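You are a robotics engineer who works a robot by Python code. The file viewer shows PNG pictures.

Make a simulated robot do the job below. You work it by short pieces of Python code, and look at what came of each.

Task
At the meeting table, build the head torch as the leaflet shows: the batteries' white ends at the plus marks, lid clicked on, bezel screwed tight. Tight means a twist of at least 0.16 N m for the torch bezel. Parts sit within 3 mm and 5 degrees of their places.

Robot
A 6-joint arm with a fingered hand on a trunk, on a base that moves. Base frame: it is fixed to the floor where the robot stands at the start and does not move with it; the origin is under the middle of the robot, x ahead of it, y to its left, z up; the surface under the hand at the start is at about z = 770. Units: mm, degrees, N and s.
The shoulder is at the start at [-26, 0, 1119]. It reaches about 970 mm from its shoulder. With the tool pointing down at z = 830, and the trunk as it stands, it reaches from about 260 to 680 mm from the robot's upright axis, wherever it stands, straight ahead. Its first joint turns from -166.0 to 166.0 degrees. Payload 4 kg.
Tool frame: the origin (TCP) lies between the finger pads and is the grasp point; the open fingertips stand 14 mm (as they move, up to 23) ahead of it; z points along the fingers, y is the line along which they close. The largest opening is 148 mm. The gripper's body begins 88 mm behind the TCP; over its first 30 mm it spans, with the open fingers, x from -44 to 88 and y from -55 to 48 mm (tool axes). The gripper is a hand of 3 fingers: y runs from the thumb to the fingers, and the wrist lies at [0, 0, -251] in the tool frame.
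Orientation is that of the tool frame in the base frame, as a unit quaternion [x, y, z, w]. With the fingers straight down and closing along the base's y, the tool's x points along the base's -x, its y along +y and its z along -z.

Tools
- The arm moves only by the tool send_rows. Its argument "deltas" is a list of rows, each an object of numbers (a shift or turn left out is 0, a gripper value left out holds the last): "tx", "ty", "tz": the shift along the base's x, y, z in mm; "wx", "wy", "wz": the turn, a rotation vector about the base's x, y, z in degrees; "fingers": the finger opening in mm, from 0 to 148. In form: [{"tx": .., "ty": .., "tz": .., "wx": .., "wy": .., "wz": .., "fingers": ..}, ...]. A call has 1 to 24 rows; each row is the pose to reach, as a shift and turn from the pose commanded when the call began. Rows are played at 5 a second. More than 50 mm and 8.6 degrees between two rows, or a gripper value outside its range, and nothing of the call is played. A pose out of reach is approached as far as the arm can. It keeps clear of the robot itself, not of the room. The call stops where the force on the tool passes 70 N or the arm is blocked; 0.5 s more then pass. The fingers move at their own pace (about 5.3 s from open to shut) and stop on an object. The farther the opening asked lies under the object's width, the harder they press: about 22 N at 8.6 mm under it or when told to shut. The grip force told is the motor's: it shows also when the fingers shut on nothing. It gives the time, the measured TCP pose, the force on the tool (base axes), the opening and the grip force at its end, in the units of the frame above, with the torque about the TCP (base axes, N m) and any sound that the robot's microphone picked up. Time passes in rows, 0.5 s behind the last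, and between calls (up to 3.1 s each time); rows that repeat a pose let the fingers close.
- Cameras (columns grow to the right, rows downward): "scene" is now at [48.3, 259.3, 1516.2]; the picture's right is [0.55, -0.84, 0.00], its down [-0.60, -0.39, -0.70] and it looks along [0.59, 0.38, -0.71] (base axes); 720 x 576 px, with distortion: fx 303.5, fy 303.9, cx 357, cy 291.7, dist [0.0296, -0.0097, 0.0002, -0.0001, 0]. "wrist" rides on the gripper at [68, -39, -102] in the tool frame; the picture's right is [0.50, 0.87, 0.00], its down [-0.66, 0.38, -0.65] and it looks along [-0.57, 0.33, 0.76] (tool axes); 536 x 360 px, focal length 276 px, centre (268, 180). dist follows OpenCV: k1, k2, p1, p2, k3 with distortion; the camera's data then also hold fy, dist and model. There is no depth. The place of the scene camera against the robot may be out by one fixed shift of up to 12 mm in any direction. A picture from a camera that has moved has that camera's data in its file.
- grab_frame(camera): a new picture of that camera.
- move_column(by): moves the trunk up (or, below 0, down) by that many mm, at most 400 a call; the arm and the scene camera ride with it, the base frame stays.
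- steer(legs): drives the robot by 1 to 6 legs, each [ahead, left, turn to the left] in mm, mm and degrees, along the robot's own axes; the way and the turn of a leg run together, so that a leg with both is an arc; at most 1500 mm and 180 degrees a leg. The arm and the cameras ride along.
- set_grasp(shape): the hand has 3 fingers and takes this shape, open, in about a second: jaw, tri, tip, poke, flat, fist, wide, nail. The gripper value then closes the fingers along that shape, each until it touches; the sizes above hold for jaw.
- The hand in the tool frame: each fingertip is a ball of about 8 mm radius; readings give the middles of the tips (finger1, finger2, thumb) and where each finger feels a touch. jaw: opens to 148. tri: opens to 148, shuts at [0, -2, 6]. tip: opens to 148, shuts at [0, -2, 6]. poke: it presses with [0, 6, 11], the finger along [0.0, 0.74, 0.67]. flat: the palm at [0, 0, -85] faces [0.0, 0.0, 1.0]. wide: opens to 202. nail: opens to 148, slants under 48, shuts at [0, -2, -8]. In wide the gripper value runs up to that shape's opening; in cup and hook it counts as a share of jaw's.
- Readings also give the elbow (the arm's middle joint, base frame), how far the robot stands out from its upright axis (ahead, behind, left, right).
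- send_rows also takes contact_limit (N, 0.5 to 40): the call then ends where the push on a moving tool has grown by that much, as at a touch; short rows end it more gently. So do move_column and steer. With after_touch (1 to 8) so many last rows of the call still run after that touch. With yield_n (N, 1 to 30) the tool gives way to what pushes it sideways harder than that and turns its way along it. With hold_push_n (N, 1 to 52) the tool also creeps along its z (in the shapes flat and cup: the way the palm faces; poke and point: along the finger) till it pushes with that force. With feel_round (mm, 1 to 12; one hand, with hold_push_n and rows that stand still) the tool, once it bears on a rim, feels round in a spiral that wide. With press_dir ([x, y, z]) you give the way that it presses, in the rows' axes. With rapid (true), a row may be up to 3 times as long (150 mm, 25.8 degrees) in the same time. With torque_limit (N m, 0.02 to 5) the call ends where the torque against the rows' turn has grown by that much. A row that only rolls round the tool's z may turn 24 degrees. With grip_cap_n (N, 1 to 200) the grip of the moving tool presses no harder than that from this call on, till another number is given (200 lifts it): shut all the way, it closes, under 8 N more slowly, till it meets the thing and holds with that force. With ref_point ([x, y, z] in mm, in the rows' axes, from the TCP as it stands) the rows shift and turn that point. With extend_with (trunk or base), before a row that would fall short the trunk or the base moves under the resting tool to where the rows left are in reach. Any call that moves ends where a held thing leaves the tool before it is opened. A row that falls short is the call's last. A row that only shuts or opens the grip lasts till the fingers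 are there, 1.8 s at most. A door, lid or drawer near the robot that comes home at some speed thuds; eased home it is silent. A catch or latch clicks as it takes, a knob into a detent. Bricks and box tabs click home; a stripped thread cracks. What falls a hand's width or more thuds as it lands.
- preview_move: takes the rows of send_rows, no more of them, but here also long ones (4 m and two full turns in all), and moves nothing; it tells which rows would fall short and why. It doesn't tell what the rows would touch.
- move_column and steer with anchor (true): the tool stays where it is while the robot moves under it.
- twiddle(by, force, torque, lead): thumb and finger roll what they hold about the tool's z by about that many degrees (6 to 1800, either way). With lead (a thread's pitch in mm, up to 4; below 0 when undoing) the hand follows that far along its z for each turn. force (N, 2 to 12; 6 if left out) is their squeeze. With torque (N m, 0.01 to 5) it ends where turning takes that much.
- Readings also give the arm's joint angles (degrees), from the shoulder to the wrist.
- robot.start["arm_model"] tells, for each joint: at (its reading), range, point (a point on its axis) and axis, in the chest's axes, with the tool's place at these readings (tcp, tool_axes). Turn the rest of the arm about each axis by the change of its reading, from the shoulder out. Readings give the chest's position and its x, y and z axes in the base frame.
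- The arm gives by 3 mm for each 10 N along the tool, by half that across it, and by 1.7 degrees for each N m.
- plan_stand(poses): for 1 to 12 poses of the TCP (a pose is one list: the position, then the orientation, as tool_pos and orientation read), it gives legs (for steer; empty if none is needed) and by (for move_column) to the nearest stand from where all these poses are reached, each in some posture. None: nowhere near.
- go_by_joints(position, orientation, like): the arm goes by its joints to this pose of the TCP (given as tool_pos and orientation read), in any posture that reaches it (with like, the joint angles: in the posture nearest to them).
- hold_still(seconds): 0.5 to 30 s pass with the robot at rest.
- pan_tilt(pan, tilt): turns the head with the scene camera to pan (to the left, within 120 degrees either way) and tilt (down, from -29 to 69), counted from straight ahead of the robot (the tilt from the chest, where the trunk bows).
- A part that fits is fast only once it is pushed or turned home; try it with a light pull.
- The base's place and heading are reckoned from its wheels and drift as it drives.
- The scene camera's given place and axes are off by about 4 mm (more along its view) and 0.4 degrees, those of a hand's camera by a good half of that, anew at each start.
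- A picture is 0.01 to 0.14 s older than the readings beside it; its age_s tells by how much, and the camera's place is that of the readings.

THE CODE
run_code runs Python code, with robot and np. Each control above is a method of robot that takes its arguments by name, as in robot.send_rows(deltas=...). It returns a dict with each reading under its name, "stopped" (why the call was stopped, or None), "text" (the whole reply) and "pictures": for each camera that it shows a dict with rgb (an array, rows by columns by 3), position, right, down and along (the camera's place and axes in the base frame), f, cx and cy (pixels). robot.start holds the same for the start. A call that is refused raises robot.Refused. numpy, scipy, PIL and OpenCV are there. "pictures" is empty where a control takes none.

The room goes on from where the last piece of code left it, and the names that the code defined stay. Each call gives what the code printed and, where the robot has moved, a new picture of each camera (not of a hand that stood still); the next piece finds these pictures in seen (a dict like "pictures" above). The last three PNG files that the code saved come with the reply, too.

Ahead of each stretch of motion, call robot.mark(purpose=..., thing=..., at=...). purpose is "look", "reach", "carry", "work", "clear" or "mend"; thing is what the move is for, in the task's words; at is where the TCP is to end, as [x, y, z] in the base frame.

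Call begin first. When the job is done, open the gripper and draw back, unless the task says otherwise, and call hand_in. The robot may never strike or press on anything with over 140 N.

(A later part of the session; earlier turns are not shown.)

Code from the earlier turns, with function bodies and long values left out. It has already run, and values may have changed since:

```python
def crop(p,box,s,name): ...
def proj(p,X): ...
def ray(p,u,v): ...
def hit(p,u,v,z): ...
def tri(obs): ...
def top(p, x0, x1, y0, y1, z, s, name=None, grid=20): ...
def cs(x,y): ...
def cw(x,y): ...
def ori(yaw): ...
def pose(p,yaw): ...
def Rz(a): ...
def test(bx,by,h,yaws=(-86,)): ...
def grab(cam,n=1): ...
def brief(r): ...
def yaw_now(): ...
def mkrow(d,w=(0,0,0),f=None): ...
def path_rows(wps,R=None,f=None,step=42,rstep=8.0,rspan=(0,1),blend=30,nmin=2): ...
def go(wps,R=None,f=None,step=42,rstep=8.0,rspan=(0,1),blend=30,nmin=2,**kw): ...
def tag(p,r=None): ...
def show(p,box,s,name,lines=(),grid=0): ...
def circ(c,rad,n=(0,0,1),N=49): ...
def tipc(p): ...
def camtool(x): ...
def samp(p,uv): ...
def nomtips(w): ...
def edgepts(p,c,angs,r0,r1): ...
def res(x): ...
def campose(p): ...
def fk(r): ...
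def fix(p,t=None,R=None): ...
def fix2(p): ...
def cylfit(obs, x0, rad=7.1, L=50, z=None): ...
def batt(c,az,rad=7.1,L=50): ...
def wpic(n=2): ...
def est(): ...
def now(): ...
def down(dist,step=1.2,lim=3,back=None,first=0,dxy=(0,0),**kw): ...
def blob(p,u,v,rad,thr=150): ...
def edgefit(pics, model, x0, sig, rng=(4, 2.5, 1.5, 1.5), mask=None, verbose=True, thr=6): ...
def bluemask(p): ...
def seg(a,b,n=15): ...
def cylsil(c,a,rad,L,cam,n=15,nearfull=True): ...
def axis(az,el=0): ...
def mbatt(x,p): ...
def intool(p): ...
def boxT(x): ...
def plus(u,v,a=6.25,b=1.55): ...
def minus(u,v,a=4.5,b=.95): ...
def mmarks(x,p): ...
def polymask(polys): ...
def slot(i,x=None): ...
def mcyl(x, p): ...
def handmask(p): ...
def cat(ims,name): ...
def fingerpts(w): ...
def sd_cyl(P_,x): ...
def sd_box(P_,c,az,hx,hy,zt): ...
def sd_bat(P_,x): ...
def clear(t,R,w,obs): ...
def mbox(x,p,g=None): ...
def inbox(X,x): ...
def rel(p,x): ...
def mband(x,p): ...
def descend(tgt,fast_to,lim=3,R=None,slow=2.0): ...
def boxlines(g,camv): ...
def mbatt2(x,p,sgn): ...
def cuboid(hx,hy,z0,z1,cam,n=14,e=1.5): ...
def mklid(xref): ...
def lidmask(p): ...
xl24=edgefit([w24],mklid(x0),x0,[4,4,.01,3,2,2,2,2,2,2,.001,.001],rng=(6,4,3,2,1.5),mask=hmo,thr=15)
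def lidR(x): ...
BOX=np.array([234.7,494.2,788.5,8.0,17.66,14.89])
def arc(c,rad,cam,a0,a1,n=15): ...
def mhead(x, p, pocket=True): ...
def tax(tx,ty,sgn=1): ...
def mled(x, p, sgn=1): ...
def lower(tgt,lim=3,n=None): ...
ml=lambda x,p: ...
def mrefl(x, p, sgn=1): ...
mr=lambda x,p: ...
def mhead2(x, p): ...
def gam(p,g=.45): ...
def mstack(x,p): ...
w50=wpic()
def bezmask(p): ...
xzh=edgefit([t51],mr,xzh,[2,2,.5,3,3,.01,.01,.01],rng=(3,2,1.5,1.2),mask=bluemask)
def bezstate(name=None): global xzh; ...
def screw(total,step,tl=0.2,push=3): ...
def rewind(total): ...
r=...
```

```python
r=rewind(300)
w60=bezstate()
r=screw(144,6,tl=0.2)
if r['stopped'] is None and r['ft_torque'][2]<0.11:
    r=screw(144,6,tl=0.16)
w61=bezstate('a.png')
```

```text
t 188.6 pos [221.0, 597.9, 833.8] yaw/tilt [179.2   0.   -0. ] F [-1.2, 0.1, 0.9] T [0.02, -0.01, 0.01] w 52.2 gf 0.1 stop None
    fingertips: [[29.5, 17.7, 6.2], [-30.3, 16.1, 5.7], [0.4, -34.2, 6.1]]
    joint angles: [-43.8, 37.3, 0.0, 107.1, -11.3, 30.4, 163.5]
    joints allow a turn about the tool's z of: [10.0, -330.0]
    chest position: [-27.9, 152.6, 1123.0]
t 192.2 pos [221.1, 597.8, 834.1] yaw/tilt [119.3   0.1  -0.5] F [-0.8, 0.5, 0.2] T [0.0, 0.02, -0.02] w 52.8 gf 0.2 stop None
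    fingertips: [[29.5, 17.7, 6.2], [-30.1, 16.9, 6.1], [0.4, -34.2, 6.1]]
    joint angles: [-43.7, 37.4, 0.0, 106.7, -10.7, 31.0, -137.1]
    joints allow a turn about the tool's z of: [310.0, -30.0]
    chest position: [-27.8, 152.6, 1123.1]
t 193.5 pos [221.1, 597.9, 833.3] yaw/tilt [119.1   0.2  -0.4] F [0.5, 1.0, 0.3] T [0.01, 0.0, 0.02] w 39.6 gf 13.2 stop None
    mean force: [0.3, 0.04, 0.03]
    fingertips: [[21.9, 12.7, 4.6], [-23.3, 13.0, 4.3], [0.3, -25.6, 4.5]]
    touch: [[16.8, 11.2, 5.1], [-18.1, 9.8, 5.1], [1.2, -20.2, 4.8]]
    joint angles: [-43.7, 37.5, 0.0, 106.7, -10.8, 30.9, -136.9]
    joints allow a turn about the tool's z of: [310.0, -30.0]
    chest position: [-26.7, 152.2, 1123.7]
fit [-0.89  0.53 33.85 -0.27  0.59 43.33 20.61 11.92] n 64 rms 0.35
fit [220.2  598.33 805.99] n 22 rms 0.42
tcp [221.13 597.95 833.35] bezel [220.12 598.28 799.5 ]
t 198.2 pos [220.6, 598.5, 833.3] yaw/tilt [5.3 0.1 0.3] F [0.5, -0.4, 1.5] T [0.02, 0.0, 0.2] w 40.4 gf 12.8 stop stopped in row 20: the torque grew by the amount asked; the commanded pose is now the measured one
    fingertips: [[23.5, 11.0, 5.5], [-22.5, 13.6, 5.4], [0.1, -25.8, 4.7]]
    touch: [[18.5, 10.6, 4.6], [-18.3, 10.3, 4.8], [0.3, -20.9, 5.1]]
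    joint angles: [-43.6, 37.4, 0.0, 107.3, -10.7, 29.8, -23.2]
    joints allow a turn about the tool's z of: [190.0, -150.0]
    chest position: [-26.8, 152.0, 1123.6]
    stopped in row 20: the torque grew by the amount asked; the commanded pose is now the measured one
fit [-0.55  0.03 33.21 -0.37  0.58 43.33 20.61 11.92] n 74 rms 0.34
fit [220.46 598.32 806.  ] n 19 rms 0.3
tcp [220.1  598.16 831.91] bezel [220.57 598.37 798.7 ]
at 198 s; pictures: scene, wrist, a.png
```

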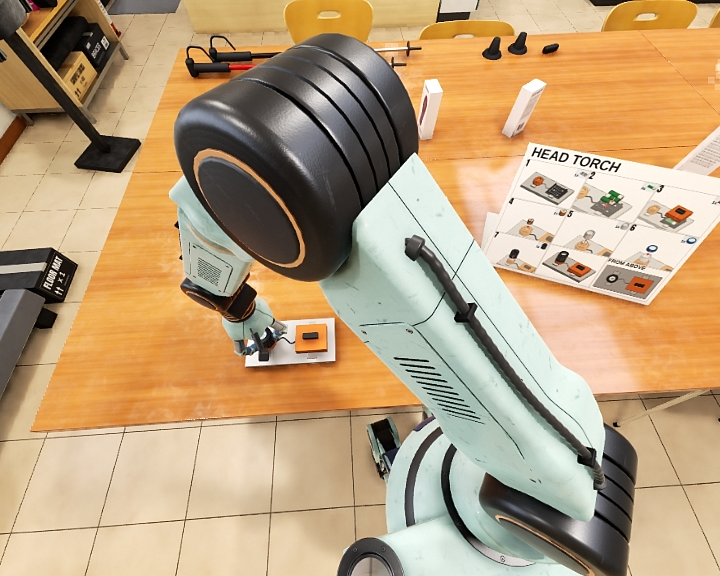

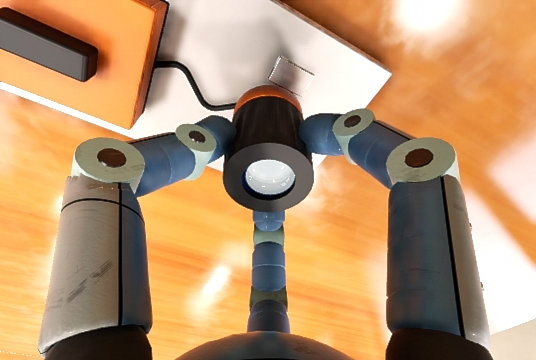

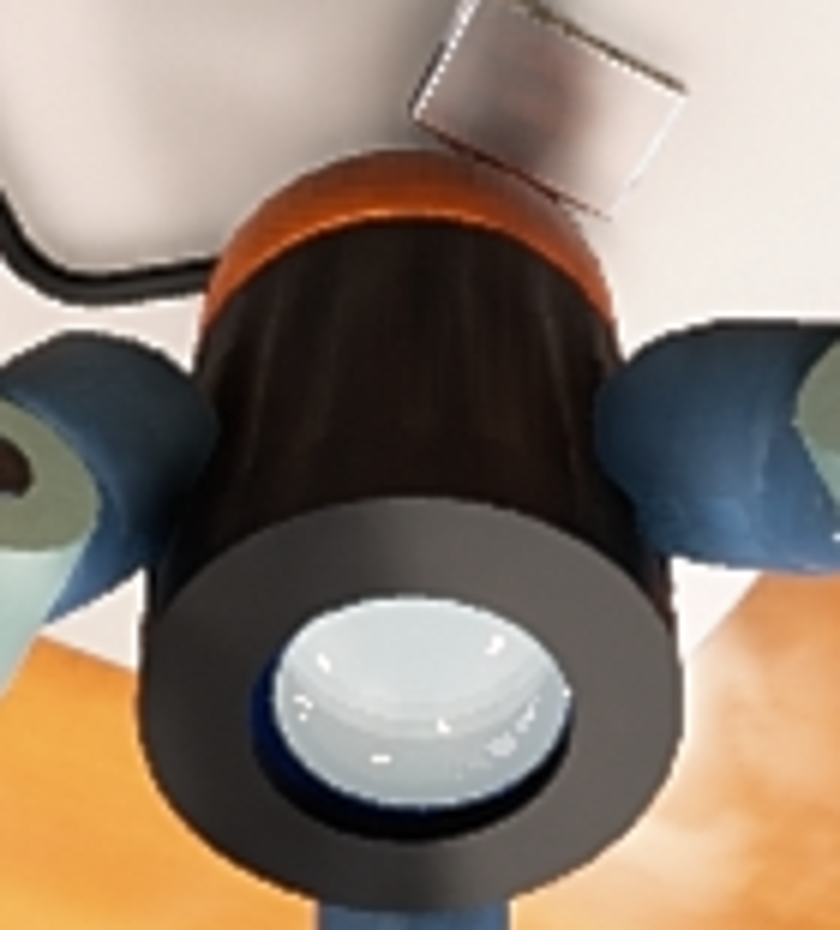

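```python
r=brief(robot.send_rows(deltas=[mkrow((0,0,0),(0,0,-a)) for a in (0.5,1.0,1.3,1.3,1.3)],torque_limit=0.1))
```

```text
t 199.7 pos [220.5, 598.7, 833.3] yaw/tilt [ 4.6  0.1 -0. ] F [0.8, 0.4, 0.4] T [-0.03, -0.02, 0.29] w 40.3 gf 12.8 stop stopped in row 5: the torque grew by the amount asked; the commanded pose is now the measured one
    mean force: [2.86, -0.23, 0.28]
    fingertips: [[23.5, 11.0, 5.5], [-22.5, 13.6, 5.4], [0.1, -25.8, 4.7]]
    touch: [[17.7, 9.9, 5.0], [-17.3, 8.6, 5.3], [1.5, -21.4, 5.2]]
    joint angles: [-43.7, 37.5, 0.0, 107.1, -10.9, 30.1, -22.2]
    joints allow a turn about the tool's z of: [190.0, -150.0]
    chest position: [-26.7, 152.0, 1123.7]
    stopped in row 5: the torque grew by the amount asked; the commanded pose is now the measured one
at 200 s; pictures: scene, wrist
```

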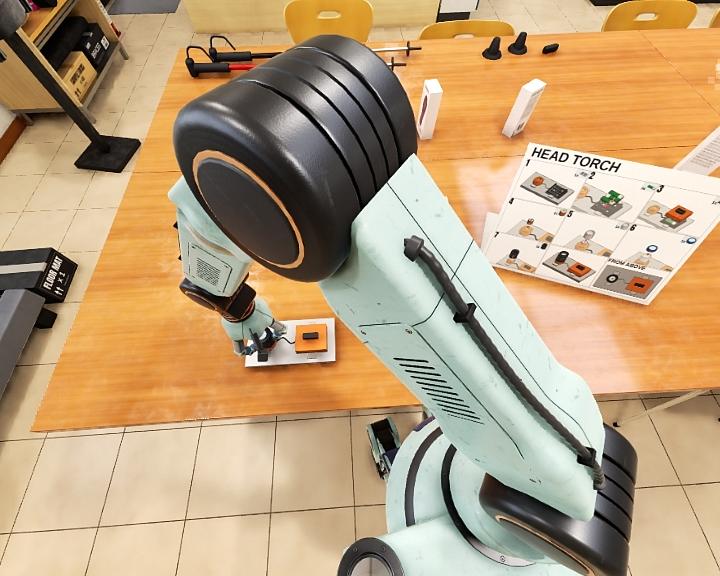

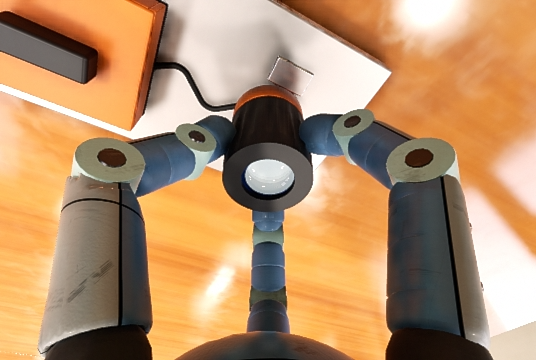

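```python
robot.mark(purpose="clear",thing="bezel",at=[270,520,970])
r=brief(robot.send_rows(deltas=[mkrow((0,0,0),f=58)]))
p0,_=now()
r=go([(p0[0],p0[1],910),(270,520,970)],f=100,step=36,blend=35)
w62=wpic(); s62=grab('scene',2)
x0=np.r_[BOX[:2],788.3,-82,xl24[4:10],0,0]
xf=edgefit([w50,w61],mklid(x0),x0,[3,3,2,3,.01,.01,.01,.01,.01,.01,3,3],rng=(4,3,2,1.5),mask=bluemask,thr=15)
show(s62,(235,295,350,380),9,'a.png')
```

```text
t 201.4 pos [220.8, 598.9, 832.5] yaw/tilt [ 3.9  0.1 -0. ] F [-0.1, -0.9, -0.4] T [-0.01, -0.01, 0.01] w 58.6 gf 0.0 stop None
    mean force: [0.2, 0.1, 0.26]
    fingertips: [[32.1, 18.7, 6.1], [-31.5, 18.2, 5.9], [-0.7, -36.8, 7.0]]
    joint angles: [-43.7, 37.6, 0.0, 107.1, -10.8, 29.9, -21.7]
    joints allow a turn about the tool's z of: [190.0, -150.0]
    chest position: [-26.8, 152.0, 1123.7]
t 203.4 pos [268.9, 519.4, 971.1] yaw/tilt [3.9 0.1 0.1] F [0.2, -0.1, 0.5] T [0.01, 0.0, -0.03] w 98.4 gf 0.0 stop None
    fingertips: [[49.6, 28.8, 6.8], [-50.3, 29.6, 5.8], [0.7, -58.5, 6.4]]
    joint angles: [-34.8, 16.7, 0.0, 113.5, -6.3, 43.3, -35.4]
    joints allow a turn about the tool's z of: [200.0, -130.0]
    chest position: [-26.8, 152.0, 1123.7]
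fit [234.8  494.28 787.1  -81.6   35.59  31.15  18.65  16.99   6.22  11.65
  -0.59  -0.19] n 150 rms 0.4
at 203 s; pictures: scene, wrist, a.png
```

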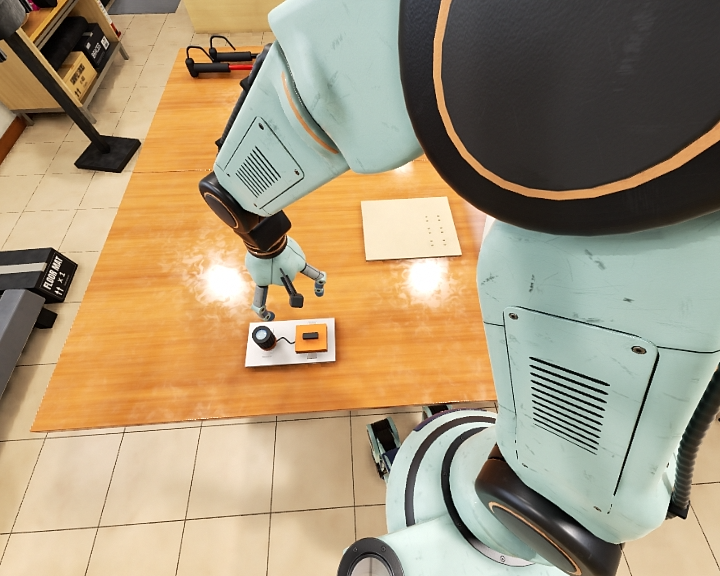

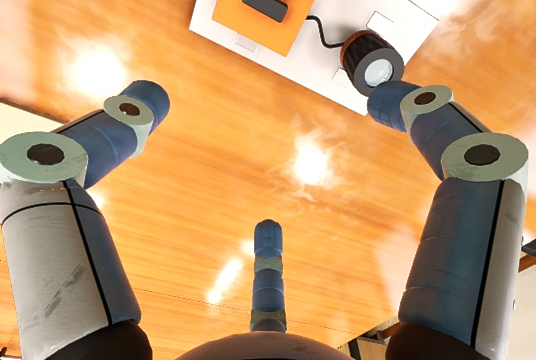

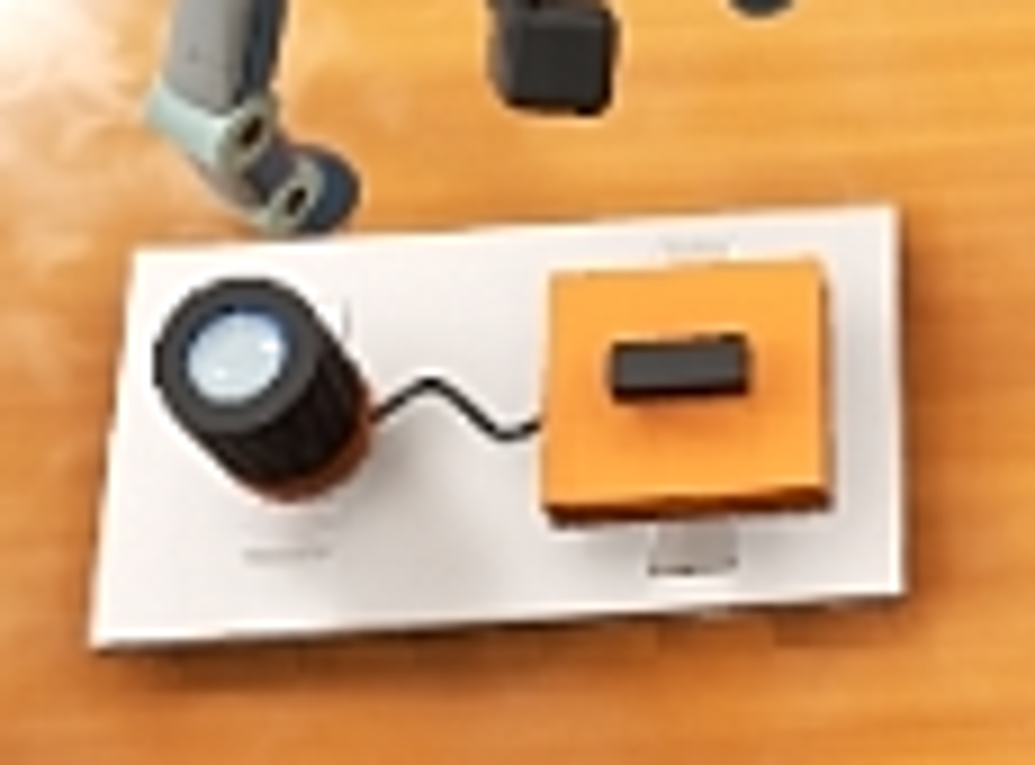

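Request:
hand_in()

```text
Handed in.
```

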